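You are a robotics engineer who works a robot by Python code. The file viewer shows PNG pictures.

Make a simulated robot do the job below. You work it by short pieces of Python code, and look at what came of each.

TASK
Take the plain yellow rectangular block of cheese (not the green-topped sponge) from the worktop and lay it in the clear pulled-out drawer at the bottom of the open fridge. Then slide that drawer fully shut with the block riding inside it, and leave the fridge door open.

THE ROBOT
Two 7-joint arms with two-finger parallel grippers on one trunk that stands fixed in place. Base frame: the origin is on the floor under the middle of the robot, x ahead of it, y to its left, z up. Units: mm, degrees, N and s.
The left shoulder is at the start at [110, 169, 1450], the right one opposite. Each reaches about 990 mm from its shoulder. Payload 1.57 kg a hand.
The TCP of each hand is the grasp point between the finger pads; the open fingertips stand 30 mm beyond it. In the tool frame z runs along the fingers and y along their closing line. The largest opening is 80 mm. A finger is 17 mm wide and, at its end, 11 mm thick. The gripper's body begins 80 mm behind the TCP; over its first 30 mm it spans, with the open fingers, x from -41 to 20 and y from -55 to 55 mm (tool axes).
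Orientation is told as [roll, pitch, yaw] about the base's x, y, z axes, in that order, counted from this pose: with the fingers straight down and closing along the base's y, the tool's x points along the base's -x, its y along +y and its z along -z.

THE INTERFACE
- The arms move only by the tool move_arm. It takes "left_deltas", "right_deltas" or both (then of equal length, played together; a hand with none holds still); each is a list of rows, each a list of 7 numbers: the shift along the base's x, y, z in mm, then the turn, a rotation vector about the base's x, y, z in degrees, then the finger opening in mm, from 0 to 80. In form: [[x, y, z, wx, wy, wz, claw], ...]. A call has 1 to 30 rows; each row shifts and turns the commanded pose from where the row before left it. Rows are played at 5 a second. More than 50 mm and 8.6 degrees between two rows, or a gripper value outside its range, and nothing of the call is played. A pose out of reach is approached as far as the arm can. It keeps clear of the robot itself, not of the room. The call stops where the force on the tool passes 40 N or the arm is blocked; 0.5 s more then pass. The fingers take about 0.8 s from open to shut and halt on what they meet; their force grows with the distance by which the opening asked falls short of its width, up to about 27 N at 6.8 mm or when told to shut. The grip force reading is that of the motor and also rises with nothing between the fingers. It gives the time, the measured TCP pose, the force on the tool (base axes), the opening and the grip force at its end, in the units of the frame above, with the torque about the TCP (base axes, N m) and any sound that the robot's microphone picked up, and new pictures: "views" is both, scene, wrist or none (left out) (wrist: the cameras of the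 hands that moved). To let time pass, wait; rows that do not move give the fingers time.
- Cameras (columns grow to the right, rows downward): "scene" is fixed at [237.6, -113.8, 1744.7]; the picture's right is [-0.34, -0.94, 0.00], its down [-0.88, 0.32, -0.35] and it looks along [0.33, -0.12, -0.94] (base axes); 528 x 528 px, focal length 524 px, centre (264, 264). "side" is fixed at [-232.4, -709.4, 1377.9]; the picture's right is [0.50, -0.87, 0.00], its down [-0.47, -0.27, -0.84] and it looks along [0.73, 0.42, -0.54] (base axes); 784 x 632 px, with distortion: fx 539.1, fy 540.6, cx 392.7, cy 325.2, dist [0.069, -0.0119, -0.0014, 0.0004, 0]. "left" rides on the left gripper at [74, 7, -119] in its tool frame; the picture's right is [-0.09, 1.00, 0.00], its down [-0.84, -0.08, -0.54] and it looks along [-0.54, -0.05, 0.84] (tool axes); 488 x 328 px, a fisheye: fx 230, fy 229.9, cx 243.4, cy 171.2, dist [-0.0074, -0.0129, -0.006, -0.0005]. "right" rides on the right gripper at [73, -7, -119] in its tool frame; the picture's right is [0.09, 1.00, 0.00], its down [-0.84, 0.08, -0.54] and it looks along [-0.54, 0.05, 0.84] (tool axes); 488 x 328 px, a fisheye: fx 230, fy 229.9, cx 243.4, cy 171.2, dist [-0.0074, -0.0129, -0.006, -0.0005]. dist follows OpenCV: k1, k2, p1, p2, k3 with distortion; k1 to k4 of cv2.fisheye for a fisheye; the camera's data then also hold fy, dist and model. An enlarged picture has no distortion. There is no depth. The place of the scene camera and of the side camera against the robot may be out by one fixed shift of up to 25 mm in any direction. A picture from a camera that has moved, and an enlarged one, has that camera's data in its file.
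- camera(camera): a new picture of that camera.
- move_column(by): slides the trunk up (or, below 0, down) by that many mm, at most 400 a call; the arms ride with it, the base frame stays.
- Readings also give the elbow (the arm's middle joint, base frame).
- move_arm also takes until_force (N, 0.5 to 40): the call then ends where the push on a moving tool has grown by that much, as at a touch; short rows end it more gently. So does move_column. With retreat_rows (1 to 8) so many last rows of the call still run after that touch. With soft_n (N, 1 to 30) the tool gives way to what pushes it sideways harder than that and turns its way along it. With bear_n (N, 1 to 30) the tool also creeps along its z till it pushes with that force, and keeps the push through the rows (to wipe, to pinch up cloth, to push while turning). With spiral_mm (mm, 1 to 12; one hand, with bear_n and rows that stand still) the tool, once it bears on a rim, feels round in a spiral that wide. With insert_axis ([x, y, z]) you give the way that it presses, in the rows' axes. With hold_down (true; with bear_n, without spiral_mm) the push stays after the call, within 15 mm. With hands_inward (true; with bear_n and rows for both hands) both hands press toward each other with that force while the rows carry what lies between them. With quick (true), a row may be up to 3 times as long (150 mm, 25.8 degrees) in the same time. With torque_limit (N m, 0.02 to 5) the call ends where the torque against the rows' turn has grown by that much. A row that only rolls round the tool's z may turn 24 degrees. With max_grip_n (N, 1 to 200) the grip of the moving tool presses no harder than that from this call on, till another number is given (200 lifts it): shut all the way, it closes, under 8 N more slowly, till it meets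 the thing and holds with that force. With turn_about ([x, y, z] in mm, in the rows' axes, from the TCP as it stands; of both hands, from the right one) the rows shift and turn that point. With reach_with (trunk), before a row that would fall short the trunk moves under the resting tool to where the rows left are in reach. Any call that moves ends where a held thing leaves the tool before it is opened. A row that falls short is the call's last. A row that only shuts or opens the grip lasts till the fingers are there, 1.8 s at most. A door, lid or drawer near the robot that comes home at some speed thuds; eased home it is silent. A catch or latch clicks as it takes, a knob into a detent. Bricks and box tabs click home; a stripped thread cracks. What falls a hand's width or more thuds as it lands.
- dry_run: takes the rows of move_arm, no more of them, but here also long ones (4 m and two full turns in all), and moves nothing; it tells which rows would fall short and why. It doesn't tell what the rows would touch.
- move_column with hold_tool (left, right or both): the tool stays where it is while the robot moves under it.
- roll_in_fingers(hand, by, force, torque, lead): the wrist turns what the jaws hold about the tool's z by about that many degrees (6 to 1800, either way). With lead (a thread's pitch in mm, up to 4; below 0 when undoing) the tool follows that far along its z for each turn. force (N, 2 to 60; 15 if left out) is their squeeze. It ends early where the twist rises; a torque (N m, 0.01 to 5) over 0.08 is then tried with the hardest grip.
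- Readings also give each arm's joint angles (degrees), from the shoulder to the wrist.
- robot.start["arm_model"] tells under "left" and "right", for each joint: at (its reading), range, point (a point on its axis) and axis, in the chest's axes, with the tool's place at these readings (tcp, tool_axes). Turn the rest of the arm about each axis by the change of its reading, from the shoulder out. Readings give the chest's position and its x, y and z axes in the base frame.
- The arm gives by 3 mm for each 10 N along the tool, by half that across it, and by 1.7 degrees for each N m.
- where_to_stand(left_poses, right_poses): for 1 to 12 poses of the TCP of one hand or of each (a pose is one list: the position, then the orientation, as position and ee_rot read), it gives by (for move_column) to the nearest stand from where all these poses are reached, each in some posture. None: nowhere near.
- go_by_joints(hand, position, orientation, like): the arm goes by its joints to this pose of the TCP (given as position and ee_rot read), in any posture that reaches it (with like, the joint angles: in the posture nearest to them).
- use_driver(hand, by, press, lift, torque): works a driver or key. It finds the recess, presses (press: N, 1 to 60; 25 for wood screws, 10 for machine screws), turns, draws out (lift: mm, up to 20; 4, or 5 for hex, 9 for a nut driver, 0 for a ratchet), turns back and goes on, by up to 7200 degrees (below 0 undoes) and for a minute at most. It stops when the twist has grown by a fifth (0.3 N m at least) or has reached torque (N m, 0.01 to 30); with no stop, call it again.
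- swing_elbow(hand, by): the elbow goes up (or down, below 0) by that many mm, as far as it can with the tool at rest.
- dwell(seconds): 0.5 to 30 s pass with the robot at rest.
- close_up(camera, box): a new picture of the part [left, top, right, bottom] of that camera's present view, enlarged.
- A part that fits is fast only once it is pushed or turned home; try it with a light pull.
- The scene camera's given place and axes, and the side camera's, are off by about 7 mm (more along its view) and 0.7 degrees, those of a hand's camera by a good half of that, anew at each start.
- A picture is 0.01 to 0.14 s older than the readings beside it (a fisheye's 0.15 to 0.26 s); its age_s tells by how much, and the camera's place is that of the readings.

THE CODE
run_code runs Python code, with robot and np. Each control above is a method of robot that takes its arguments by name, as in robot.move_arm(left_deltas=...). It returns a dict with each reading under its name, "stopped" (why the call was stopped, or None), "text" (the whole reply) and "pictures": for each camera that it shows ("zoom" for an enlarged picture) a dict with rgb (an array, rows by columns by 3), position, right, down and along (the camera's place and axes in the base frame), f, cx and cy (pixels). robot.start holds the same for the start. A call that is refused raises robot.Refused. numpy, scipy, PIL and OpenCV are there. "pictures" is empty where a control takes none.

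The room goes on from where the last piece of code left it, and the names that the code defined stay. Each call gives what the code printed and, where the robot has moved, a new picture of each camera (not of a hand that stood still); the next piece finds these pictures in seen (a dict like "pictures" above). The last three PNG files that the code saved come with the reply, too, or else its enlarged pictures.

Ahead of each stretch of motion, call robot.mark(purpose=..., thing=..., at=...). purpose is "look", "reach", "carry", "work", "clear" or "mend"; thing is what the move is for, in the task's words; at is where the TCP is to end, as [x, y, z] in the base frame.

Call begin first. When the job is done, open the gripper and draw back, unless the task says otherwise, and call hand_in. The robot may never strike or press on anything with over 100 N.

Request:
begin()

```text
The code runs in /workdir/runs/start0.
time_s: 0.0
left_position: [682.3, 16.9, 1104.6]
left_ee_rot: [0.0, 0.2, 0.1]
left_contact_force: [-0.2, 0.2, 0.2]
left_moment: [0.0, -0.01, -0.01]
left_gripper_width: 80.0
left_finger_force: 0.1
left_joint angles: [17.0, 32.5, -21.2, 3.4, 5.3, -36.3, 26.9]
left_elbow: [502.9, 107.9, 1349.6]
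right_position: [499.2, -508.8, 1173.5]
right_ee_rot: [0.1, 0.1, -0.1]
right_contact_force: [0.1, -0.3, 0.2]
right_moment: [-0.01, 0.03, -0.01]
right_gripper_width: 79.9
right_finger_force: 0.1
right_joint angles: [100.5, 36.5, -36.4, 6.1, 21.4, -39.5, -18.0]
right_elbow: [311.7, -448.2, 1392.7]
trunk travel left (down, up): [-764.0, 126.0]
chest position: [3.9, -1.8, 1365.1]
chest axes: [[1.0, 0.0, -0.0029], [0.0, 1.0, 0.0013], [0.0029, -0.0013, 1.0]]
at 0 s; pictures: scene, right, left, side
```

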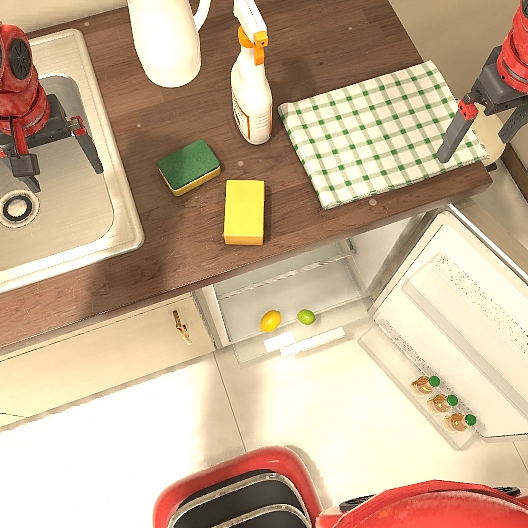

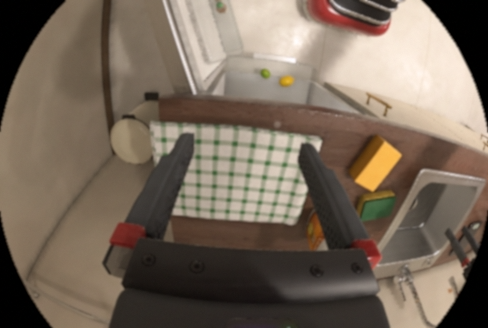

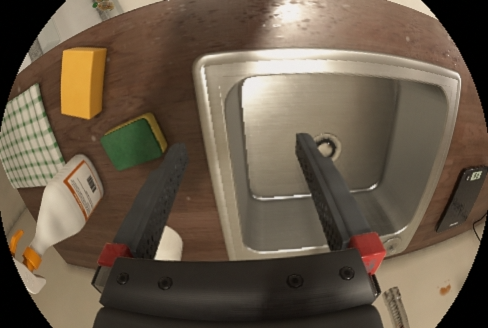

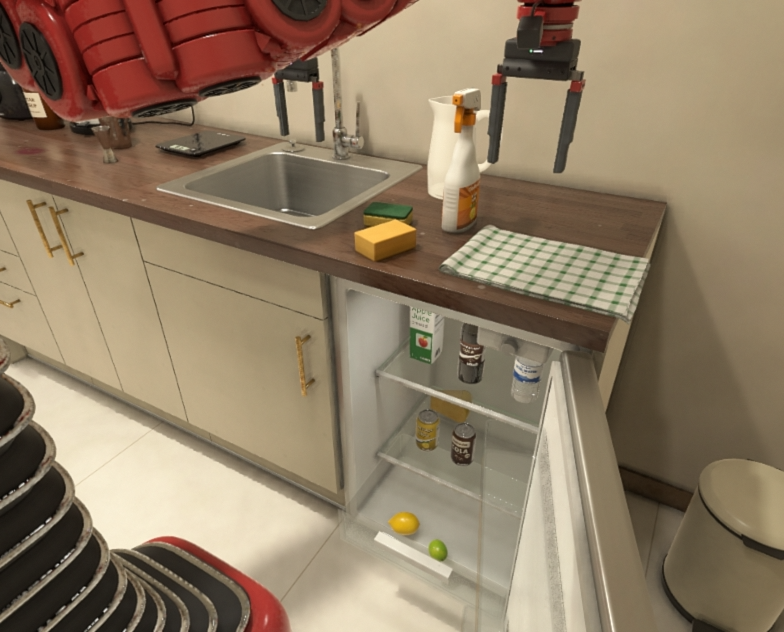

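```python
import numpy as np, cv2
from PIL import Image
print(robot.start.keys())
for k,v in robot.start['pictures'].items():
    print(k,{a:(b if a!='rgb' else b.shape) for a,b in v.items()})
print(robot.start['arm_model'])
r=robot.close_up(camera='side',box=[320,440,540,632])
Image.fromarray(r['pictures']['zoom']['rgb']).save('a.png')
print({a:(b if a!='rgb' else b.shape) for a,b in r['pictures']['zoom'].items()})
z1=r['pictures']['zoom']
r=robot.close_up(camera='scene',box=[190,220,410,400])
Image.fromarray(r['pictures']['zoom']['rgb']).save('b.png')
z2=r['pictures']['zoom']
r=robot.close_up(camera='right',box=[190,30,370,130])
Image.fromarray(r['pictures']['zoom']['rgb']).save('c.png')
z3=r['pictures']['zoom']
```

```text
dict_keys(['stopped', 'text', 'time_s', 'left_position', 'left_ee_rot', 'left_contact_force', 'left_moment', 'left_gripper_width', 'left_finger_force', 'left_joint angles', 'left_elbow', 'right_position', 'right_ee_rot', 'right_contact_force', 'right_moment', 'right_gripper_width', 'right_finger_force', 'right_joint angles', 'right_elbow', 'trunk travel left (down, up)', 'chest position', 'chest axes', 'pictures', 'arm_model'])
scene {'position': array([ 237.6, -113.8, 1744.7]), 'right': array([-0.3432, -0.9393,  0.    ]), 'down': array([-0.8813,  0.322 , -0.346 ]), 'along': array([ 0.325 , -0.1187, -0.9382]), 'f': 523.7, 'cx': 264.0, 'cy': 264.0, 'age_s': 0.113, 'rgb': (528, 528, 3)}
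right {'position': array([ 425. , -516.9, 1292.9]), 'right': array([-0.0905,  0.9959,  0.0013]), 'down': array([0.8384, 0.0755, 0.5398]), 'along': array([ 0.5375,  0.0499, -0.8418]), 'f': 230.0, 'cx': 243.4, 'cy': 171.2, 'fy': 229.9, 'dist': array([-0.0074, -0.0129, -0.006 , -0.0005]), 'model': 'fisheye', 'age_s': 0.22, 'rgb': (328, 488, 3)}
left {'position': array([ 607.9,   23.8, 1224.6]), 'right': array([9.170e-02, 9.958e-01, 1.000e-04]), 'down': array([ 0.838 , -0.0772,  0.5402]), 'along': array([ 0.538 , -0.0494, -0.8415]), 'f': 230.0, 'cx': 243.4, 'cy': 171.2, 'fy': 229.9, 'dist': array([-0.0074, -0.0129, -0.006 , -0.0005]), 'model': 'fisheye', 'age_s': 0.212, 'rgb': (328, 488, 3)}
side {'position': array([-232.4, -709.4, 1377.9]), 'right': array([ 0.4986, -0.8668,  0.    ]), 'down': array([-0.4703, -0.2705, -0.84  ]), 'along': array([ 0.7282,  0.4189, -0.5425]), 'f': 539.1, 'cx': 392.7, 'cy': 325.2, 'fy': 540.6, 'dist': array([ 0.069 , -0.0119, -0.0014,  0.0004,  0.    ]), 'model': 'radial', 'age_s': 0.107, 'rgb': (632, 784, 3)}
{'left': {'at': [16.99, 32.5, -21.19, 3.42, 5.33, -36.34, 26.9], 'range': [[-141.0, 141.0], [-24.0, 37.0], [-36.0, 36.0], [-17.0, 37.0], [-164.0, 164.0], [-39.0, 39.0], [-172.0, 172.0]], 'point': [[105.8, 171.2, 85.7], [185.7, 195.3, -72.0], [297.3, 207.7, -57.2], [500.0, 108.4, -14.1], [548.4, 83.8, 5.0], [674.1, 20.1, -40.0], [674.4, 19.9, -100.0]], 'axis': [[-0.0029, 0.0013, 1.0], [0.8765, -2.8691, 0.0062], [-0.2553, -0.0737, 1.9823], [-1.6919, -3.6074, -0.352], [-0.8415, 0.427, -0.331], [-1.3571, -2.6755, -0.0009], [-0.0049, 0.0022, 1.0]], 'slides': [False, False, False, False, False, False, False], 'tcp': [675.2, 19.6, -255.0], 'tool_axes': [[-1.0, -0.0001, -0.0049], [-0.0001, 1.0, -0.0022], [0.0049, -0.0022, -1.0]]}, 'right': {'at':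 [100.46, 36.53, -36.39, 6.08, 21.42, -39.51, -17.97], 'range': [[-141.0, 141.0], [-24.0, 37.0], [-36.0, 36.0], [-17.0, 37.0], [-164.0, 164.0], [-39.0, 39.0], [-172.0, 172.0]], 'point': [[105.8, -167.5, 86.1], [90.0, -255.6, -61.9], [105.7, -358.0, -26.9], [308.4, -447.1, 30.4], [356.4, -462.7, 58.1], [490.7, -506.5, 29.3], [490.9, -506.5, -30.7]], 'axis': [[0.0029, -0.0013, -1.0], [-2.9501, 0.5448, -0.0093], [-0.1162, -0.6615, -1.8839], [-1.8217, -3.3234, 1.2793], [0.8334, -0.2716, 0.4813], [-0.9291, -2.8525, -0.0008], [0.0043, -0.0011, -1.0]], 'slides': [False, False, False, False, False, False, False], 'tcp': [491.6, -506.7, -185.6], 'tool_axes': [[-1.0, 0.0012, -0.0043], [0.0012, 1.0, -0.0011], [0.0043, -0.0011, -1.0]]}}
{'position': array([-232.4, -709.4, 1377.9]), 'right': array([ 0.4986, -0.8668,  0.    ]), 'down': array([-0.4703, -0.2705, -0.84  ]), 'along': array([ 0.7282,  0.4189, -0.5425]), 'f': 1836.1, 'cx': 266.4, 'cy': -387.3, 'age_s': 0.107, 'rgb': (636, 784, 3)}
at 0 s; pictures: a.png, b.png, c.png
```

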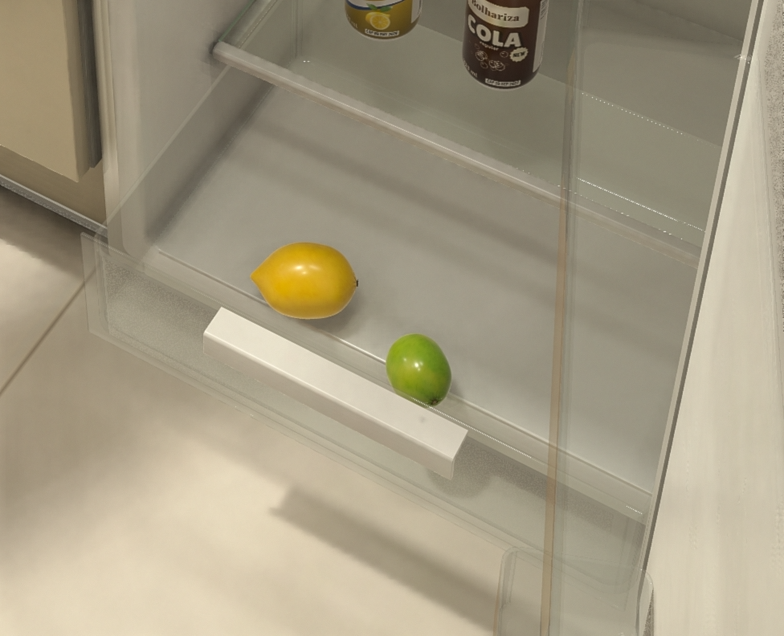

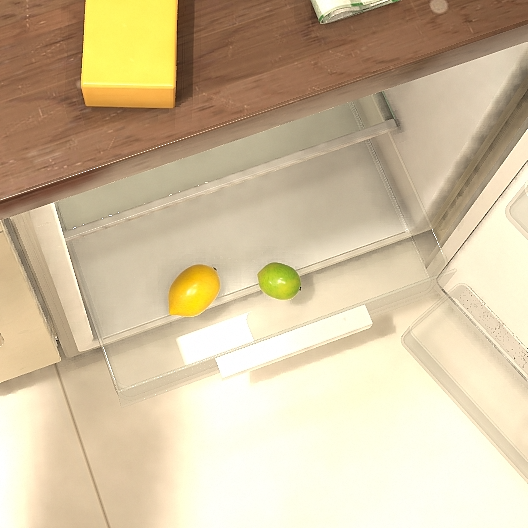

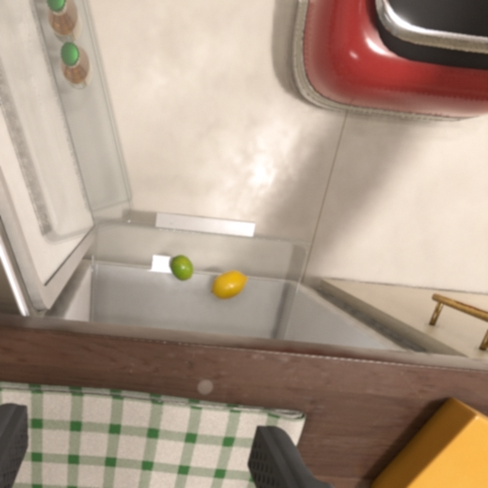

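```python
def ray(c,u,v):
    f=c['f'];fy=c.get('fy',f)
    m=c.get('model')
    K=np.array([[f,0,c['cx']],[0,fy,c['cy']],[0,0,1.]])
    p=np.array([[[u,v]]],float)
    if m=='fisheye':
        x,y=cv2.fisheye.undistortPoints(p,K,np.array(c['dist'],float)).ravel()
    elif m=='radial':
        x,y=cv2.undistortPoints(p,K,np.array(c['dist'],float)).ravel()
    else:
        x,y=(u-c['cx'])/f,(v-c['cy'])/fy
    d=x*np.array(c['right'])+y*np.array(c['down'])+np.array(c['along'])
    return np.array(c['position'],float),d/np.linalg.norm(d)
def tri(*obs):
    A=np.zeros((3,3));b=np.zeros(3);R=[ray(*o) for o in obs]
    for o,d in R:
        M=np.eye(3)-np.outer(d,d);A+=M;b+=M@o
    p=np.linalg.solve(A,b)
    return p.round(1),[round(float(np.linalg.norm(np.cross(p-o,d))),1) for o,d in R]
def onz(c,u,v,z,ax=2):
    o,d=ray(c,u,v);return (o+d*(z-o[ax])/d[ax]).round(1)
def proj(c,P):
    P=np.atleast_2d(np.array(P,float))-np.array(c['position'])
    Q=np.stack([P@np.array(c['right']),P@np.array(c['down']),P@np.array(c['along'])],1)
    f=c['f'];fy=c.get('fy',f);K=np.array([[f,0,c['cx']],[0,fy,c['cy']],[0,0,1.]])
    m=c.get('model')
    if m=='fisheye':
        return cv2.fisheye.projectPoints(Q[None],np.zeros(3),np.zeros(3),K,np.array(c['dist'],float))[0].reshape(-1,2)
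    return cv2.projectPoints(Q,np.zeros(3),np.zeros(3),K,np.array(c['dist'],float) if m=='radial' else None)[0].reshape(-1,2)
def zoom(cam,box,name=None):
    z=robot.close_up(camera=cam,box=box)['pictures']['zoom']
    if name: Image.fromarray(z['rgb']).save(name)
    return z
S=robot.start['pictures']
print('lemon',tri((z1,305,280),(z2,194,290),(z3,229,284)),tri((z1,305,280),(z2,194,290)))
print('lime',tri((z1,419,369),(z2,279,281),(z3,181,267)),tri((z1,419,369),(z2,279,281)))
c1=zoom('side',[340,195,440,275],'a.png')
c2=zoom('scene',[200,165,290,255],'b.png')
c3=zoom('left',[40,30,140,130],'c.png')
```

```text
lemon (array([ 606.9, -271.7,  129. ]), [8.2, 3.2, 6.7]) (array([ 605. , -268.8,  133.9]), [5.1, 5.1])
lime (array([ 582.3, -383.9,  123.7]), [7.0, 1.8, 7.3]) (array([ 580.6, -380.2,  127.9]), [3.3, 3.3])
at 0 s; pictures: a.png, b.png, c.png
```

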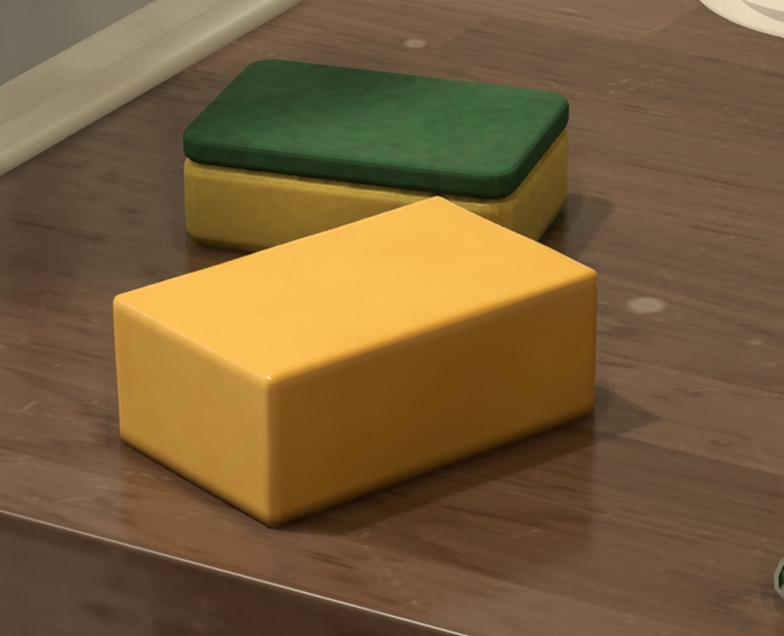

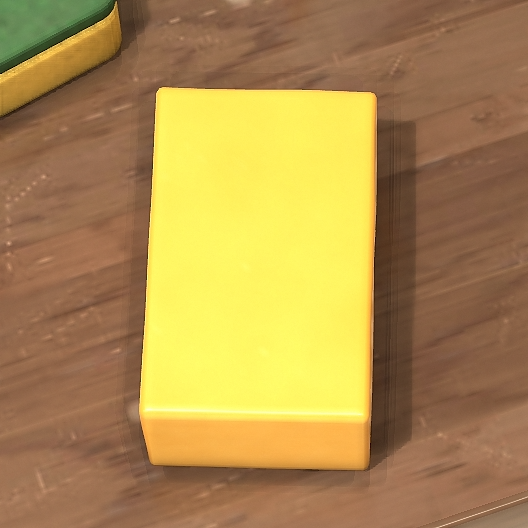

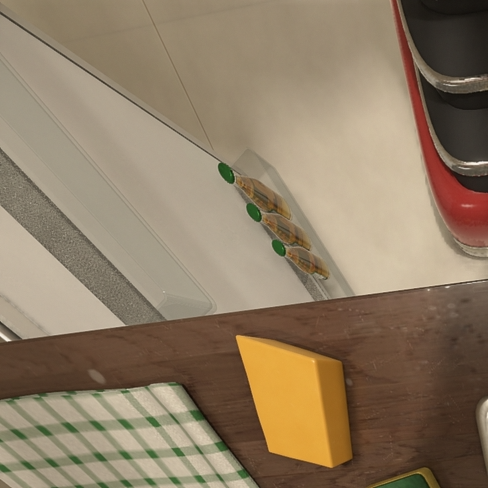

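```python
ch={'A':((115,298),(141,412),(318,361)),'B':((269,379),(370,416),(236,336)),'C':((596,270),(377,93),(269,451)),'D':((438,196),(157,88),(333,468)),"A'":((121,440),(150,464),(342,362))}
for k,(a,b,c) in ch.items():
    print(k,tri((c1,*a),(c2,*b),(c3,*c)),tri((c1,*a),(c2,*b)),tri((c3,*c),(c2,*b)),tri((c3,*c),(c1,*a)))
print(tri((c1,273,526),(c2,368,470)))
d1=zoom('side',[330,480,430,580],'a.png')
d2=zoom('scene',[205,295,305,395],'b.png')
d3=zoom('scene',[295,260,395,360],'c.png')
```

```text
A (array([ 577.6, -164.2,  961.2]), [4.8, 4.8, 2.4]) (array([ 573.5, -165.8,  964.9]), [4.0, 4.0]) (array([ 580. , -168.6,  954.6]), [1.3, 1.3]) (array([ 578.4, -160.5,  961.4]), [2.4, 2.4])
B (array([ 554.9, -222.9,  961.2]), [5.0, 5.3, 2.8]) (array([ 550.3, -224.4,  965.7]), [4.2, 4.2]) (array([ 557. , -228.5,  954.2]), [1.3, 1.3]) (array([ 556.4, -218.3,  961.3]), [2.2, 2.2])
C (array([ 647.5, -259.3,  962.1]), [3.1, 5.5, 3.3]) (array([ 644.3, -261.1,  966.4]), [3.5, 3.5]) (array([ 650.7, -265. ,  954.3]), [2.7, 2.7]) (array([ 647.6, -255.4,  961.9]), [0.6, 0.6])
D (array([ 670.2, -201. ,  962.9]), [2.9, 4.8, 2.4]) (array([ 667.8, -202.6,  965.9]), [3.4, 3.4]) (array([ 673.5, -205.3,  956.2]), [2.4, 2.4]) (array([ 669.7, -198. ,  962.7]), [0.0, 0.0])
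A' (array([ 576.7, -165.2,  924.6]), [5.1, 3.7, 2.3]) (array([ 573.7, -165.7,  926.7]), [4.1, 4.1]) (array([ 578.9, -168.6,  920.7]), [0.6, 0.6]) (array([ 576.8, -162.7,  924.6]), [3.4, 3.4])
(array([ 550.7, -224.1,  926.9]), [3.8, 3.8])
at 0 s; pictures: a.png, b.png, c.png
```

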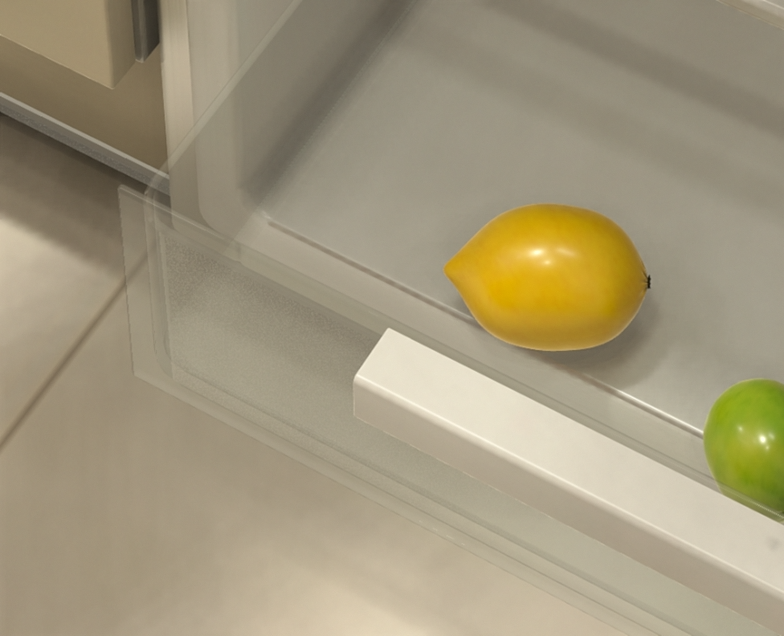

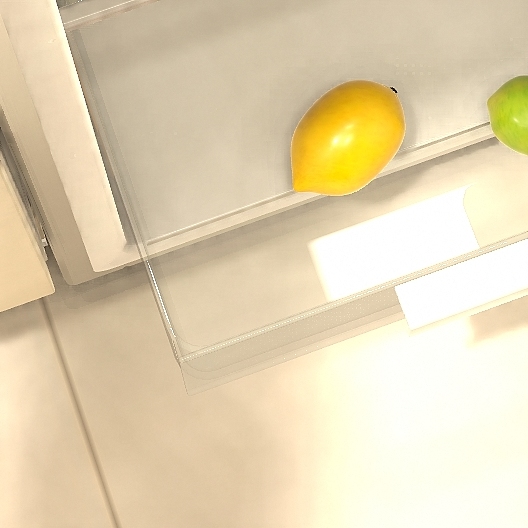

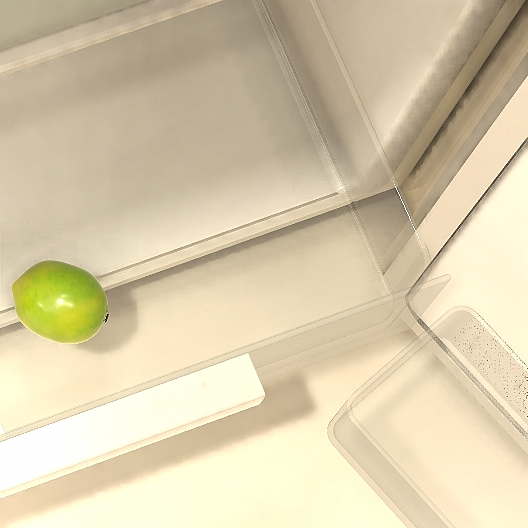

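```python
print('handle L back',tri((d1,388,329),(d2,395,287),(z3,256,223)))
print('handle L front top',tri((d1,355,377),(d2,409,326),(z3,254,236)))
print('handle L front top',tri((d1,355,377),(d2,409,326)),tri((d1,388,329),(d2,395,287)))
print('handle R back',tri((z1,467,431),(d3,248,353)))
print('handle R front top',tri((z1,454,461),(d3,264,397)))
print('handle R front bot',tri((z1,451,477),(d3,263,403)))
print('front TL',tri((d1,119,185),(d2,190,394)))
print('front BL',tri((d1,134,372),(d2,178,361)))
print('shelf L',tri((z1,216,48),(z2,65,236)))
e1=zoom('side',[320,260,660,632],'a.png')
e2=zoom('scene',[300,180,528,460],'b.png')
e3=zoom('right',[200,40,340,110],'c.png')
```

```text
handle L back (array([ 487.1, -261.5,  228.6]), [3.4, 11.5, 12.0])
handle L front top (array([ 488.9, -254.9,  193.1]), [11.8, 9.9, 14.0])
handle L front top (array([ 474.1, -255.7,  215.4]), [4.6, 4.6]) (array([ 497. , -256.1,  217.2]), [4.2, 4.2])
handle R back (array([ 497. , -453.9,  216.3]), [4.0, 4.0])
handle R front top (array([ 472.2, -454.1,  214.3]), [2.4, 2.4])
handle R front bot (array([ 470.6, -454.7,  199. ]), [3.6, 3.6])
front TL (array([ 482.5, -134.3,  237. ]), [2.8, 2.8])
front BL (array([ 516.4, -126. ,   82.8]), [12.6, 12.6])
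shelf L (array([ 700.2, -130.7,  237.5]), [6.1, 6.1])
at 0 s; pictures: a.png, b.png, c.png
```

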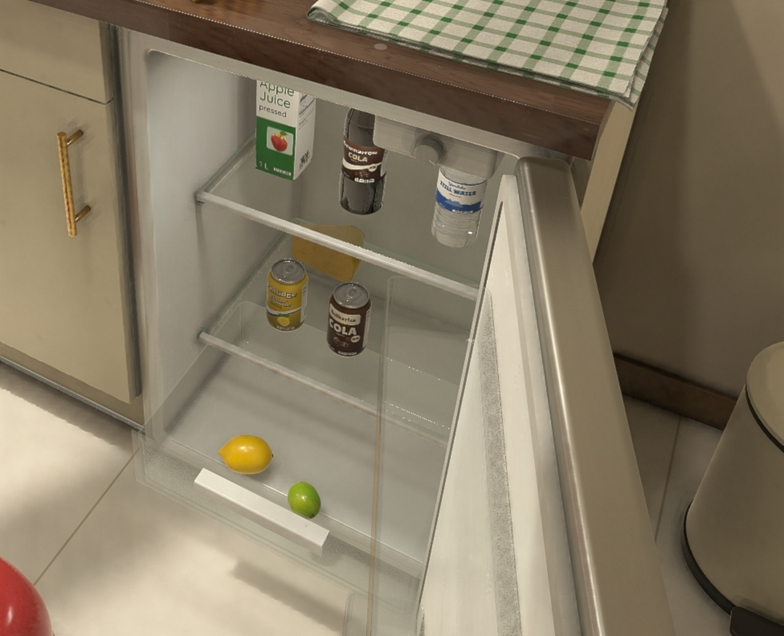

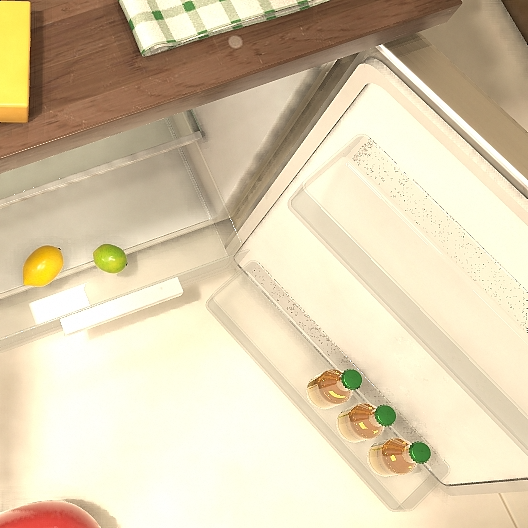

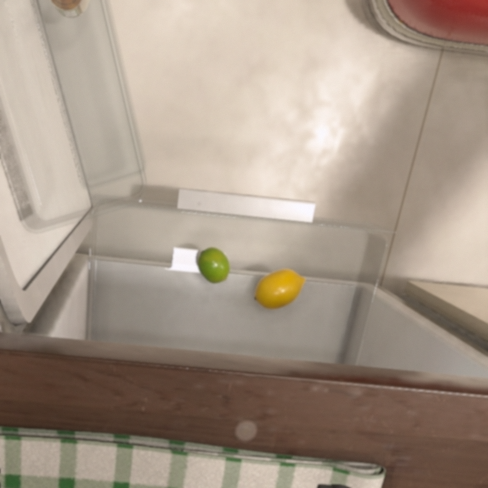

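```python
print('handle L back',tri((d1,388,329),(d2,395,287),(e3,313,222)))
print('handle L front top',tri((d1,355,377),(d2,409,326),(e3,315,205)))
print('handle R back',tri((z1,467,431),(d3,248,353),(e3,177,208)))
print('handle R front top',tri((z1,454,461),(d3,264,397),(e3,180,190)))
print('drop',tri((e1,380,46),(e2,236,42),(e3,246,431),(c3,97,376)))
print('caps',tri((e2,351,379),(z3,70,53),(c3,279,247)),tri((e2,385,415),(c3,254,212)),tri((e2,420,453),(c3,227,171)))
sc=S['scene'];sd=S['side']
print('worktop edge',[onz(sc,*p,923) for p in [(0,350),(200,282),(490,180)]])
print('worktop edge side',[onz(sd,*p,923) for p in [(0,165),(330,262),(615,318)]])
print('door top',[onz(sd,*p,860) for p in [(563,352),(590,355),(660,632),(615,632)]],[onz(e2,*p,860) for p in [(380,48),(528,185),(415,35)]])
print('door bins',[onz(e2,*p,250) for p in [(207,305),(395,512),(445,487)]],[onz(e2,*p,600) for p in [(290,205),(528,440)]])
print('front TR',onz(d3,451,274,237),onz(d2,190,394,237))
for p,o in [([620,-490,135],[0,0,0]),([600,-490,135],[0,0,0]),([620,-490,135],[0,-15,0]),([620,-490,135],[0,0,-20]),([640,-355,230],[0,-45,0]),([450,-355,230],[0,-45,0]),([612,-212,950],[0,0,-22])]:
    try:
        r=robot.where_to_stand(right_poses=[p+o]);print(p,o,r['text'])
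    except Exception as e: print(e)
f1=zoom('side',[470,0,610,180],'a.png')
f2=zoom('scene',[400,20,528,180],'b.png')
f3=zoom('right',[100,0,260,130],'c.png')
```

```text
handle L back (array([ 500.2, -258.3,  210.4]), [7.7, 1.8, 6.1])
handle L front top (array([ 478.1, -258.3,  206.6]), [9.0, 1.6, 7.5])
handle R back (array([ 500. , -456.8,  210.9]), [7.2, 1.5, 5.8])
handle R front top (array([ 476.3, -456.3,  207.3]), [5.6, 1.8, 5.2])
drop (array([ 565.5, -436.2,  917.1]), [8.2, 2.7, 7.6, 4.2])
caps (array([ 261.7, -630.8,  251.6]), [0.5, 2.5, 3.0]) (array([ 197.4, -653.5,  252.9]), [0.9, 0.9]) (array([ 131. , -676.8,  249.6]), [2.2, 2.2])
worktop edge [array([529.3, 222.9, 923. ]), array([ 528.8, -107.6,  923. ]), array([ 533.9, -649.7,  923. ])]
worktop edge side [array([536.1, 951.2, 923. ]), array([ 509.7, -145.5,  923. ]), array([ 569.8, -650.3,  923. ])]
door top [array([ 531.5, -590.9,  860. ]), array([ 544.8, -630.4,  860. ]), array([ 132.8, -784.7,  860. ]), array([ 111.4, -749.5,  860. ])] [array([ 534.6, -593.2,  860. ]), array([ 357.4, -658.6,  860. ]), array([ 535.5, -632.7,  860. ])]
door bins [array([ 438.1, -474.9,  250. ]), array([  72.4, -606.9,  250. ]), array([  78.1, -690.1,  250. ])] [array([ 469.2, -534.3,  600. ]), array([ 127.9, -666.2,  600. ])]
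front TR [ 498.9 -577.2  237. ] [ 480.4 -132.5  237. ]
[620, -490, 135] [0, 0, 0] by: None
[600, -490, 135] [0, 0, 0] by: None
[620, -490, 135] [0, -15, 0] by: -700.0
[620, -490, 135] [0, 0, -20] by: None
[640, -355, 230] [0, -45, 0] by: -700.0
[450, -355, 230] [0, -45, 0] by: -600.0
[612, -212, 950] [0, 0, -22] by: 0.0
at 0 s; pictures: scene, side, a.png, b.png, c.png
```

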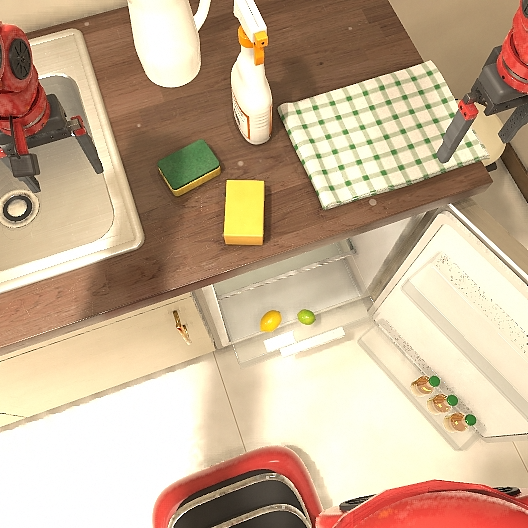

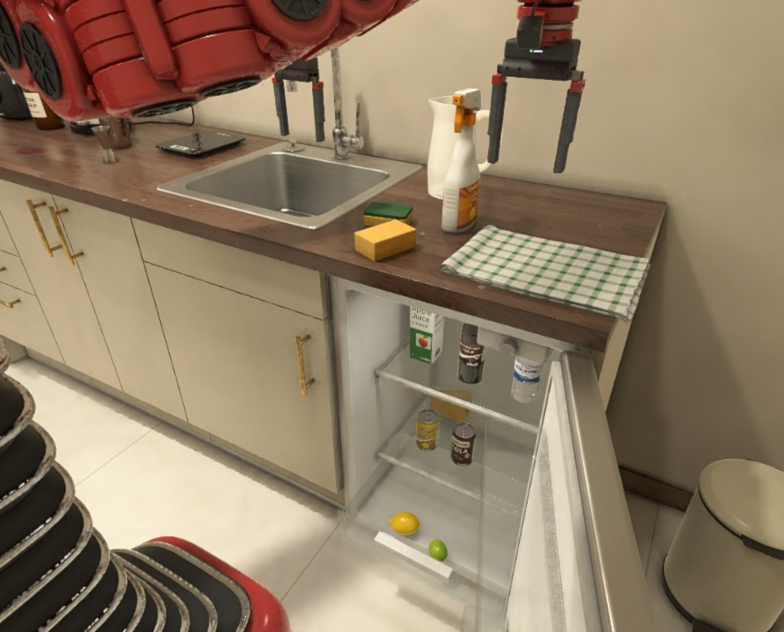

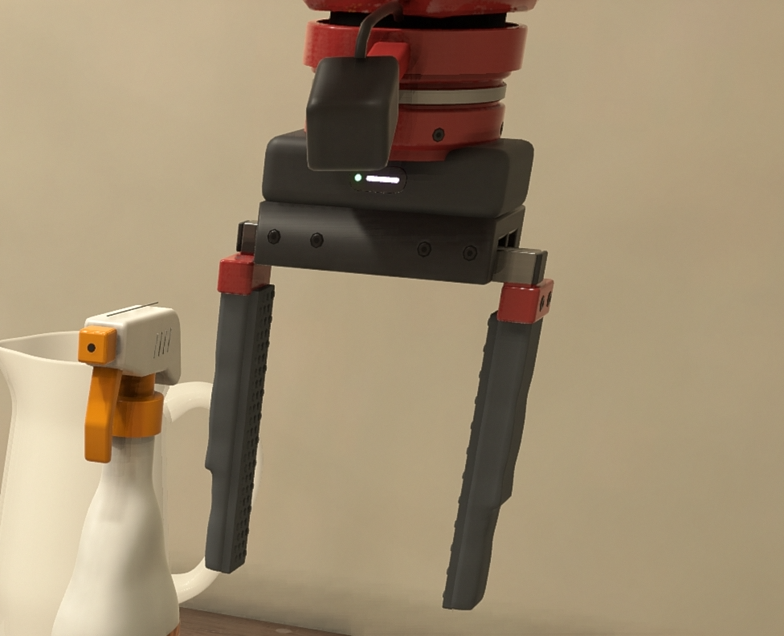

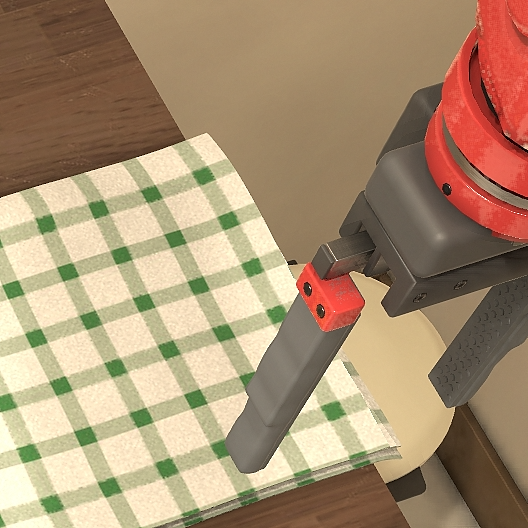

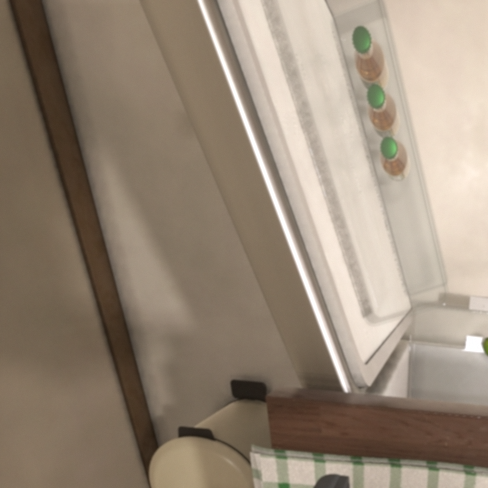

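```python
from scipy.optimize import least_squares
from scipy.spatial.transform import Rotation as Rot
cams={'side':[z1,c1,d1,e1,f1],'scene':[z2,c2,d2,d3,e2,f2],'right':[z3,e3,f3],'left':[c3]}
def camname(c):
    for k in S:
        if np.linalg.norm(np.array(c['position'])-S[k]['position'])<1: return k
pts={}
for k,(a,b,c) in ch.items(): pts[k]=[(c1,*a),(c2,*b),(c3,*c)]
pts["B'"]=[(c1,273,526),(c2,368,470)]
pts['lemon']=[(d1,552,277),(d2,349,138),(e3,280,288)]
pts['lime']=[(z1,419,369),(d3,60,302),(e3,213,265)]
pts['hLb']=[(d1,388,329),(d2,395,287),(e3,313,222)]
pts['hLf']=[(d1,355,377),(d2,409,326),(e3,315,205)]
pts['hRb']=[(z1,467,431),(d3,248,353),(e3,177,208)]
pts['hRf']=[(z1,454,461),(d3,264,397),(e3,180,190)]
pts['drop']=[(e1,380,46),(e2,236,42),(e3,246,431),(c3,97,376)]
pts['cap1']=[(e2,351,379),(f3,389,147),(c3,279,247)]
pts['cap2']=[(e2,385,415),(f3,376,96),(c3,254,212)]
pts['cap3']=[(e2,420,453),(f3,362,39),(c3,227,171)]
pts['TL']=[(d1,119,185),(d2,190,394)]
pts['shelfL']=[(z1,216,48),(z2,65,236)]
fixed=[((499.2,-463.3,1143.5),[(f1,226,570),(f2,247,468)]),((499.2,-554.3,1143.5),[(f1,464,606),(f2,440,397)])]
names=['side','scene','right','left']
def adj(c,x,k=None):
    i=names.index(k or camname(c));d=x[6*i:6*i+6];R=Rot.from_rotvec(np.radians(d[3:])).as_matrix()
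    c=dict(c);c['position']=c['position']+d[:3]
    for a in('right','down','along'):c[a]=R@c[a]
    return c
keys=list(pts)
def res(x):
    out=[]
    P=x[27:].reshape(-1,3)
    for p,obs in list(zip(P,[pts[k] for k in keys]))+fixed:
        for c,u,v in obs:
            o,d=ray(adj(c,x),u,v);q=np.array(p)-o
            s=np.linalg.norm(q)*(0.001 if camname(c) in('side','scene') else 0.002)+0.5
            out+=list(np.cross(q,d)/s)
    sh=x[24:27]
    for i,n in enumerate(names):
        d=x[6*i:6*i+6]
        if i<2: out+=list((d[:3]-sh)/5)+list(d[3:]/0.45)
        else: out+=list(d[:3]/2.5)+list(d[3:]/0.3)
    out+=list(sh/12)
    return np.array(out)
x0=np.r_[np.zeros(27),np.concatenate([tri(*pts[k])[0] for k in keys])]
sol=least_squares(res,x0);X=sol.x
print(sol.cost,X[:24].reshape(4,6).round(2),X[24:27])
PT=dict(zip(keys,X[27:].reshape(-1,3).round(1)))
for k in keys:print(k,PT[k])
g1=zoom('side',[440,360,600,632],'a.png')
g2=zoom('scene',[350,230,528,460],'b.png')
g3=zoom('right',[160,0,260,100],'c.png')
```

```text
24.17359104084064 [[ 2.64 -5.56 -8.56 -0.09  0.23 -0.48]
 [-1.89 -6.24 -3.94  0.06 -0.01  0.12]
 [ 0.38 -0.46  1.58 -0.13  0.15 -0.05]
 [ 0.84  0.15  1.25 -0.15 -0.12  0.06]] [ 0.34750575 -5.42893355 -5.7477433 ]
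A [ 580.  -173.8  948.8]
B [ 556.4 -233.3  950.2]
C [ 651.4 -270.3  950.1]
D [ 675.3 -211.3  949.6]
A' [ 579.2 -174.6  912.1]
B' [ 556.1 -233.   911.7]
lemon [ 609.2 -278.1  111.8]
lime [ 584.8 -390.3  105.1]
hLb [ 501.  -264.2  196.5]
hLf [ 478.4 -264.   193.8]
hRb [ 500.8 -463.9  194.6]
hRf [ 476.5 -463.6  192. ]
drop [ 566.5 -443.6  910.3]
cap1 [ 261.3 -634.8  250.5]
cap2 [ 198.  -658.4  250.1]
cap3 [ 132.3 -681.8  247.1]
TL [ 486.8 -141.7  216.9]
shelfL [ 708.5 -137.8  212.7]
at 0 s; pictures: a.png, b.png, c.png
```

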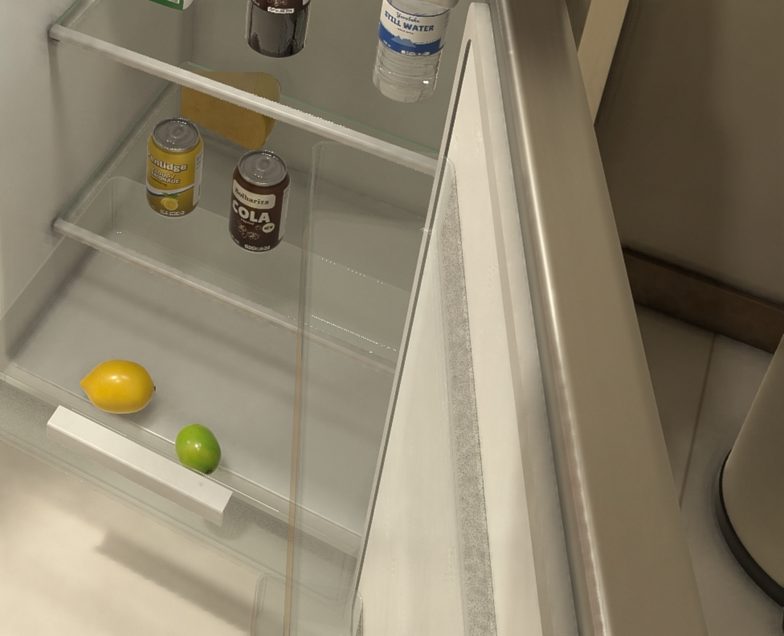

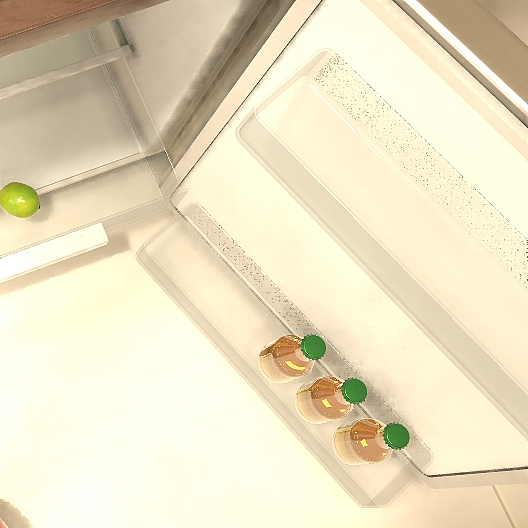

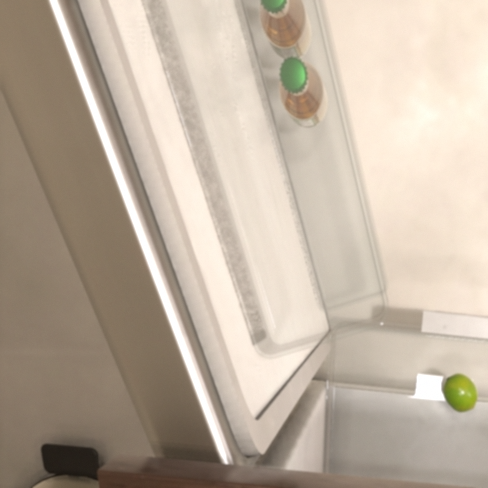

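```python
def T(*obs): return tri(*[(adj(c,X),u,v) for c,u,v in obs])
def Z(c,u,v,z,ax=2): return onz(adj(c,X),u,v,z,ax)
print('upper bin corner',T((g1,316,146),(g2,250,118),(g3,322,340)),T((g1,316,146),(g2,250,118)))
print('upper bin back corner',T((g1,450,163),(g2,330,50),(g3,262,350)))
print('lower bin corner',T((g1,260,578),(g2,140,255),(g3,382,292)))
print('door top inner corner',T((e1,520,160),(e2,380,48),(g3,235,470)))
print('shelf R',Z(g2,130,50,215),'shelfL',Z(z2,65,236,215))
print('front TR',Z(d3,451,274,215),Z(d3,428,258,205))
print('side wall R top',Z(d3,315,0,205),Z(d3,400,195,205),'bottom',Z(d3,258,0,82),Z(d3,385,290,82))
print('side wall L top',Z(d2,65,50,205),Z(d2,178,355,205))
print('fridge floor front',Z(d2,95,272,70),Z(d3,395,188,70))
print('worktop edge',[Z(sc,*p,910) for p in [(0,350),(200,282),(490,180)]])
print('sponge',[Z(sc,*p,942) for p in [(157,163),(205,140),(220,165),(172,190)]])
print('spray top',T((sd,467,92),(sc,252,15)),'spray base',Z(sc,255,128,910),T((sd,459,103),(sc,261,41)))
print('upper shelf L',Z(g1,52,35,708,0),Z(g1,440,165,708,0),'lower',Z(g1,57,226,708,0),Z(g1,395,380,708,0))
print('fridge top L',Z(e1,148,50,-135,1),'thermostat',Z(e1,375,145,640,0),Z(e1,495,178,640,0))
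print('robot base',[Z(sc,*p,200) for p in [(160,495),(290,447),(320,505)]],[Z(sc,*p,50) for p in [(160,495),(290,447),(320,505)]])
print('cab handle',T((sd,300,337),(sc,178,315)))
```

```text
upper bin corner (array([ 467. , -530.3,  705.5]), [17.9, 16.3, 31.6]) (array([ 456.1, -513.6,  715.5]), [2.0, 2.0])
upper bin back corner (array([ 487.3, -604.8,  718.3]), [1.2, 2.7, 2.8])
lower bin corner (array([ 458.4, -514.4,  141.8]), [3.9, 8.4, 7.2])
door top inner corner (array([ 539. , -602.1,  843.8]), [0.8, 2.4, 2.7])
shelf R [ 706.3 -591.3  215. ] shelfL [ 709.2 -138.9  215. ]
front TR [ 501.3 -586.8  215. ] [ 516.2 -581.4  205. ]
side wall R top [ 683.8 -583.4  205. ] [ 556.1 -581.6  205. ] bottom [ 732.2 -586.1   82. ] [ 529. -585.   82.]
side wall L top [ 693.6 -133.7  205. ] [ 505.8 -137.8  205. ]
fridge floor front [ 594.5 -108.3   70. ] [ 589.6 -621.1   70. ]
worktop edge [array([530.3, 221.9, 910. ]), array([ 530.2, -112.4,  910. ]), array([ 536.3, -660.1,  910. ])]
sponge [array([ 753.8, -108. ,  942. ]), array([ 769.9, -201.3,  942. ]), array([ 712.3, -210.4,  942. ]), array([ 693.8, -117.6,  942. ])]
spray top (array([ 784.8, -301. , 1176. ]), [0.1, 0.1]) spray base [ 784.3 -300.4  910. ] (array([ 748.9, -301.4, 1163.3]), [0.1, 0.1])
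upper shelf L [ 708.  -136.6  499.8] [ 708.  -563.   509.5] lower [ 708.  -137.7  207.7] [ 708.  -561.1  192.3]
fridge top L [ 601.8 -135.   803.6] thermostat [ 640.  -423.7  737.1] [ 640.  -565.2  741.2]
robot base [array([241.6, 178. , 200. ]), array([ 236.1, -195.4,  200. ]), array([  71.5, -218.5,  200. ])] [array([242.2, 207. ,  50. ]), array([ 236.2, -202.7,   50. ]), array([  55.6, -228.1,   50. ])]
cab handle (array([552.2, -40.4, 680.4]), [7.6, 7.6])
at 0 s; pictures: none, as the robot has not moved
```

```python
AM=robot.start['arm_model']
R0=np.array([[-1,0,0],[0,1,0],[0,0,-1.]])
def Rof(e): return Rot.from_euler('xyz',e,degrees=True).as_matrix()@R0
def fk(h,q,chest):
    m=AM[h];R=np.eye(3);t=np.zeros(3);P=[]
    for i in range(7):
        a=np.array(m['axis'][i]);p=np.array(m['point'][i])
        P.append(R@p+t)
        Ri=Rot.from_rotvec(a*np.radians(q[i]-m['at'][i])).as_matrix()
        t=R@(p-Ri@p)+t;R=R@Ri
    return R@np.array(m['tcp'])+t+chest,R@np.array(m['tool_axes']).T,np.array(P)+chest
for p,o in [([625,-500,116],[0,-15,-40]),([625,-500,116],[0,-20,-40]),([640,-500,116],[0,-20,-35]),([640,-505,116],[0,-20,-50]),([655,-500,116],[0,-20,-22]),([655,-500,116],[0,-15,0]),([610,-505,116],[0,-20,-60]),([610,-505,116],[0,-15,-60]),([660,-365,225],[0,-45,0]),([655,-365,210],[0,-60,0])]:
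    r=robot.where_to_stand(right_poses=[p+o]);print(p,o,r['text'])
def rows_to(p0,e0,p1,e1,n,g):
    rv=(Rot.from_euler('xyz',e1,degrees=True)*Rot.from_euler('xyz',e0,degrees=True).inv()).as_rotvec(degrees=True)
    return [list((np.array(p1)-p0)/n)+list(rv/n)+[g] for _ in range(n)]
st=robot.start
r=robot.dry_run(right_deltas=rows_to(st['right_position'],st['right_ee_rot'],[585,-210,1030],[0,-20,-21.7],10,80),left_deltas=rows_to(st['left_position'],st['left_ee_rot'],[400,400,1140],[0,0,30],10,80))
print(r)
```

```text
[625, -500, 116] [0, -15, -40] by: -700.0
[625, -500, 116] [0, -20, -40] by: -700.0
[640, -500, 116] [0, -20, -35] by: -700.0
[640, -505, 116] [0, -20, -50] by: -700.0
[655, -500, 116] [0, -20, -22] by: -700.0
[655, -500, 116] [0, -15, 0] by: None
[610, -505, 116] [0, -20, -60] by: -700.0
[610, -505, 116] [0, -15, -60] by: -700.0
[660, -365, 225] [0, -45, 0] by: -700.0
[655, -365, 210] [0, -60, 0] by: -700.0
{'stopped': None, 'text': 'left hand would fall short: row 2, 3, 4, 5, 6, 7, 8, 9, 10 (row 2: joint 3, 6 at its end (1 is at the shoulder); short by 15.0 mm and 1.0 degrees; no clear posture reaches the last pose from here; it does with the tool turned by [26.0, 15.0, 0.0] degrees about the base axes; with reach_with the robot looks for a place from which the rows are in reach)\nright hand would fall short: row 1, 2, 3, 4, 5, 6, 7, 8, 9, 10 (row 1: joint 2, 3, 6 at its end (1 is at the shoulder); short by 33.0 mm and 3.0 degrees; another posture of the arm reaches the last pose; with reach_with the robot looks for a place from which the rows are in reach)', 'left hand would fall short': 'row 2, 3, 4, 5, 6, 7, 8, 9, 10 (row 2: joint 3, 6 at its end (1 is at the shoulder); short by 15.0 mm and 1.0 degrees; no clear posture reaches the last pose from here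; it does with the tool turned by [26.0, 15.0, 0.0] degrees about the base axes; with reach_with the robot looks for a place from which the rows are in reach)', 'right hand would fall short': 'row 1, 2, 3, 4, 5, 6, 7, 8, 9, 10 (row 1: joint 2, 3, 6 at its end (1 is at the shoulder); short by 33.0 mm and 3.0 degrees; another posture of the arm reaches the last pose; with reach_with the robot looks for a place from which the rows are in reach)', 'pictures': {}}
at 0 s; pictures: scene, side
```

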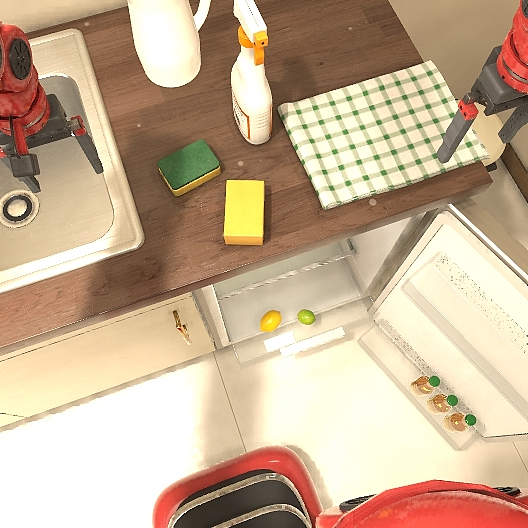

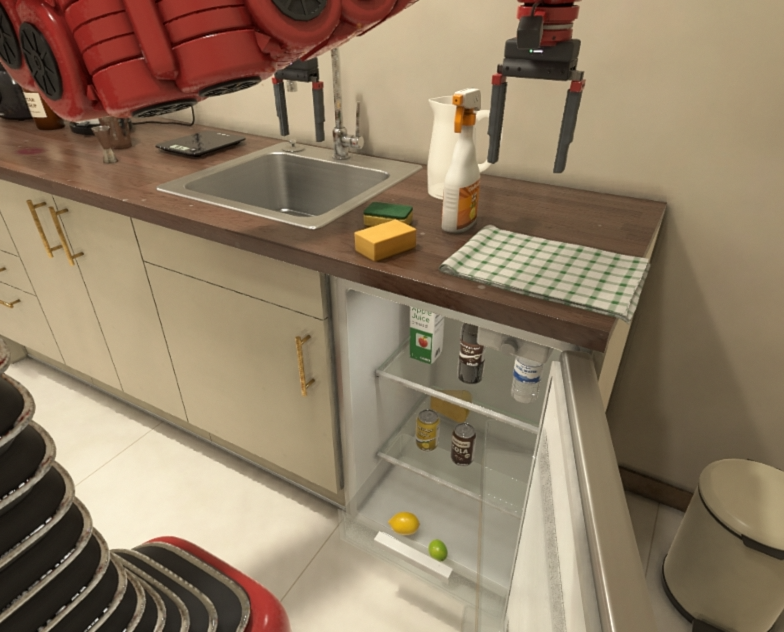

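```python
chest0=np.array(st['chest position'])
def ik(h,p,e,q0,chest,w=0.02,qref=None):
    rg=np.array(AM[h]['range']);Rt=Rof(e) if len(np.shape(e))==1 else e
    sc_=np.array([1,3,2,4,1,3,1.]);qref=np.array(q0 if qref is None else qref,float)
    def f(q):
        P,R,_=fk(h,q,chest)
        return np.r_[P-p,5*Rot.from_matrix(R@Rt.T).as_rotvec(degrees=True),w*(q-qref)*sc_]
    s=least_squares(f,np.clip(q0,rg[:,0]+1e-3,rg[:,1]-1e-3),bounds=(rg[:,0],rg[:,1]))
    return s.x,np.linalg.norm(s.fun[:6])
qR=np.array(st['right_joint angles']);qL=np.array(st['left_joint angles'])
print(fk('right',qR,chest0)[0],fk('left',qL,chest0)[0])
print(fk('right',np.zeros(7),chest0)[2].round(0),fk('right',np.zeros(7),chest0)[0])
rng=np.random.default_rng(0)
def allik(h,p,e,chest,n=25):
    rg=np.array(AM[h]['range']);out=[]
    for i in range(n):
        q0=rng.uniform(rg[:,0],rg[:,1]);q,err=ik(h,np.array(p,float),e,q0,chest,w=0.005)
        if err<2: out.append(q)
    out.sort(key=lambda q:q[0]);return out
np.set_printoptions(suppress=True,linewidth=200)
for p,e,dz in [([611,-220,948],[0,-20,-21.7],0),([611,-220,948],[0,0,-21.7],0),([430,-330,1000],[0,-20,-30],0),([635,-500,116],[0,-20,-40],-750)]:
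    print(p,e)
    c=chest0+[0,0,dz]
    for q in allik('right',p,e,c): print('  ',q.round(0),fk('right',q,c)[2][3].round(0))
```

```text
[ 495.6841805  -508.62967255 1179.43020618] [ 679.23702287   17.87408756 1109.81634588]
[[ 110. -169. 1451.]
 [ 200. -169. 1303.]
 [ 200. -135. 1199.]
 [ 237. -136.  974.]
 [ 237. -136.  916.]
 [ 144. -136.  806.]
 [ 144. -136.  746.]] [ 144.55332151 -136.29213468  591.0513684 ]
[611, -220, 948] [0, -20, -21.7]
   [ -52.    9.   31.   -1. -116.   15.  172.] [ 376.  -99. 1138.]
   [ -46.    6.   31.    5. -120.   17. -172.] [ 359. -148. 1115.]
   [-42.  24.  36.  -3.  22. -18. -15.] [ 429. -125. 1289.]
   [ -38.    6.   29.    9. -129.   19. -164.] [ 358. -176. 1101.]
   [ -33.    6.   27.   10. -135.   20. -161.] [ 360. -186. 1092.]
   [ -22.   28.   31.  -17.   91.   -4. -107.] [ 450. -214. 1316.]
   [ -22.   28.   31.  -17.   91.   -4. -107.] [ 450. -214. 1316.]
   [-15.   9.  30.  26.  52. -37.  45.] [ 367. -267. 1130.]
   [  -8.    9.   13.   16. -164.   25. -161.] [ 381. -195. 1048.]
   [  -8.    9.   13.   16. -164.   25. -161.] [ 381. -195. 1048.]
   [ -4.  29.   2. -16. -50.  -3.  70.] [ 527. -120. 1327.]
   [ 32.   8. -36.  26. -70. -33. -23.] [ 404.  -61. 1158.]
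   [ 68.  18. -33. -11.  98.  12. -97.] [ 433. -333. 1221.]
   [  72.   15.  -34.  -10.   95.   14. -105.] [ 418. -332. 1194.]
[611, -220, 948] [0, 0, -21.7]
   [ -32.   19.   25.   -5. -148.   17.  168.] [ 454. -115. 1197.]
   [-32.  21.  30.   5.  24. -32.  -1.] [ 448. -151. 1238.]
   [ -31.   17.   24.   -2. -146.   19.  172.] [ 445. -125. 1172.]
   [ -31.   17.   24.   -2. -146.   19.  172.] [ 445. -125. 1172.]
   [ -31.   17.   24.   -2. -146.   19.  172.] [ 445. -125. 1172.]
   [-23.  15.  29.  16.  44. -39.  19.] [ 420. -212. 1170.]
   [ -13.   14.   16.    8. -157.   26. -171.] [ 433. -178. 1104.]
   [  -6.   14.   11.   10. -164.   28. -169.] [ 436. -186. 1091.]
   [ -0.  29.   8.  -8.   1. -19.   6.] [ 522. -195. 1331.]
   [ 42.  11. -35.  19. -61. -39.  -4.] [ 439. -136. 1170.]
   [ 42.  11. -35.  19. -61. -39.  -4.] [ 439. -136. 1170.]
   [ 44.  11. -36.  18. -62. -38.  -3.] [ 437. -141. 1177.]
   [ 49.  27. -30.  -4.  -9. -24.  36.] [ 486. -251. 1305.]
   [  49.   26.  -26.  -17.  151.    6. -129.] [ 489. -288. 1295.]
   [ 58.  23. -36.  -0. -20. -28.  37.] [ 462. -261. 1276.]
   [  63.   12.  -31.   -2.  126.   21. -142.] [ 427. -275. 1153.]
   [  64.   14.  -31.   -5.  129.   19. -135.] [ 435. -294. 1175.]
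[430, -330, 1000] [0, -20, -30]
   [-86.  -9.  32. -11. -45.  25. 155.] [ 280. -152. 1105.]
   [-74.  -3.  36. -12. -58.  23. 142.] [ 311. -126. 1126.]
   [-74.  -3.  36. -12. -58.  23. 142.] [ 311. -126. 1126.]
   [-74.  -3.  36. -12. -58.  23. 142.] [ 311. -126. 1126.]
   [ 44.   6. -11.  30. 160.  39. 157.] [ 354. -238. 1019.]
   [ 55.   1. -26.  29. 139.  32. 135.] [ 362. -163. 1061.]
   [ 58.  -2. -32.  29. 131.  27. 128.] [ 366. -130. 1101.]
   [ 130.   -3.  -34.  -17.   49.   27. -119.] [ 235. -399. 1111.]
   [ 130.   -3.  -34.  -17.   49.   27. -119.] [ 235. -399. 1111.]
[635, -500, 116] [0, -20, -40]
   [ 27.  17.   6.  12.   5. -27.   5.] [ 431. -347.  379.]
   [ 40.  22.  -4.   3.  -7. -19.  10.] [ 462. -375.  448.]
   [  40.   21.   -1.  -10.  153.    1. -153.] [ 442. -399.  441.]
   [ 44.  16.  -8.  15. -13. -29.   4.] [ 428. -342.  361.]
   [ 48.  16. -11.  14. -17. -28.   5.] [ 429. -343.  366.]
   [  49.   16.   -8.   -0.  158.   10. -162.] [ 409. -375.  362.]
   [  51.   20.   -7.   -8.  142.    4. -144.] [ 422. -415.  421.]
   [  54.   16.  -10.   -2.  150.    8. -156.] [ 406. -391.  374.]
   [  55.   19.   -9.   -6.  143.    6. -147.] [ 412. -412.  405.]
   [ 55.  19. -16.   5. -22. -21.  16.] [ 442. -377.  429.]
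   [  56.   18.  -10.   -4.  145.    7. -150.] [ 408. -405.  392.]
at 0 s; pictures: none, as the robot has not moved
```

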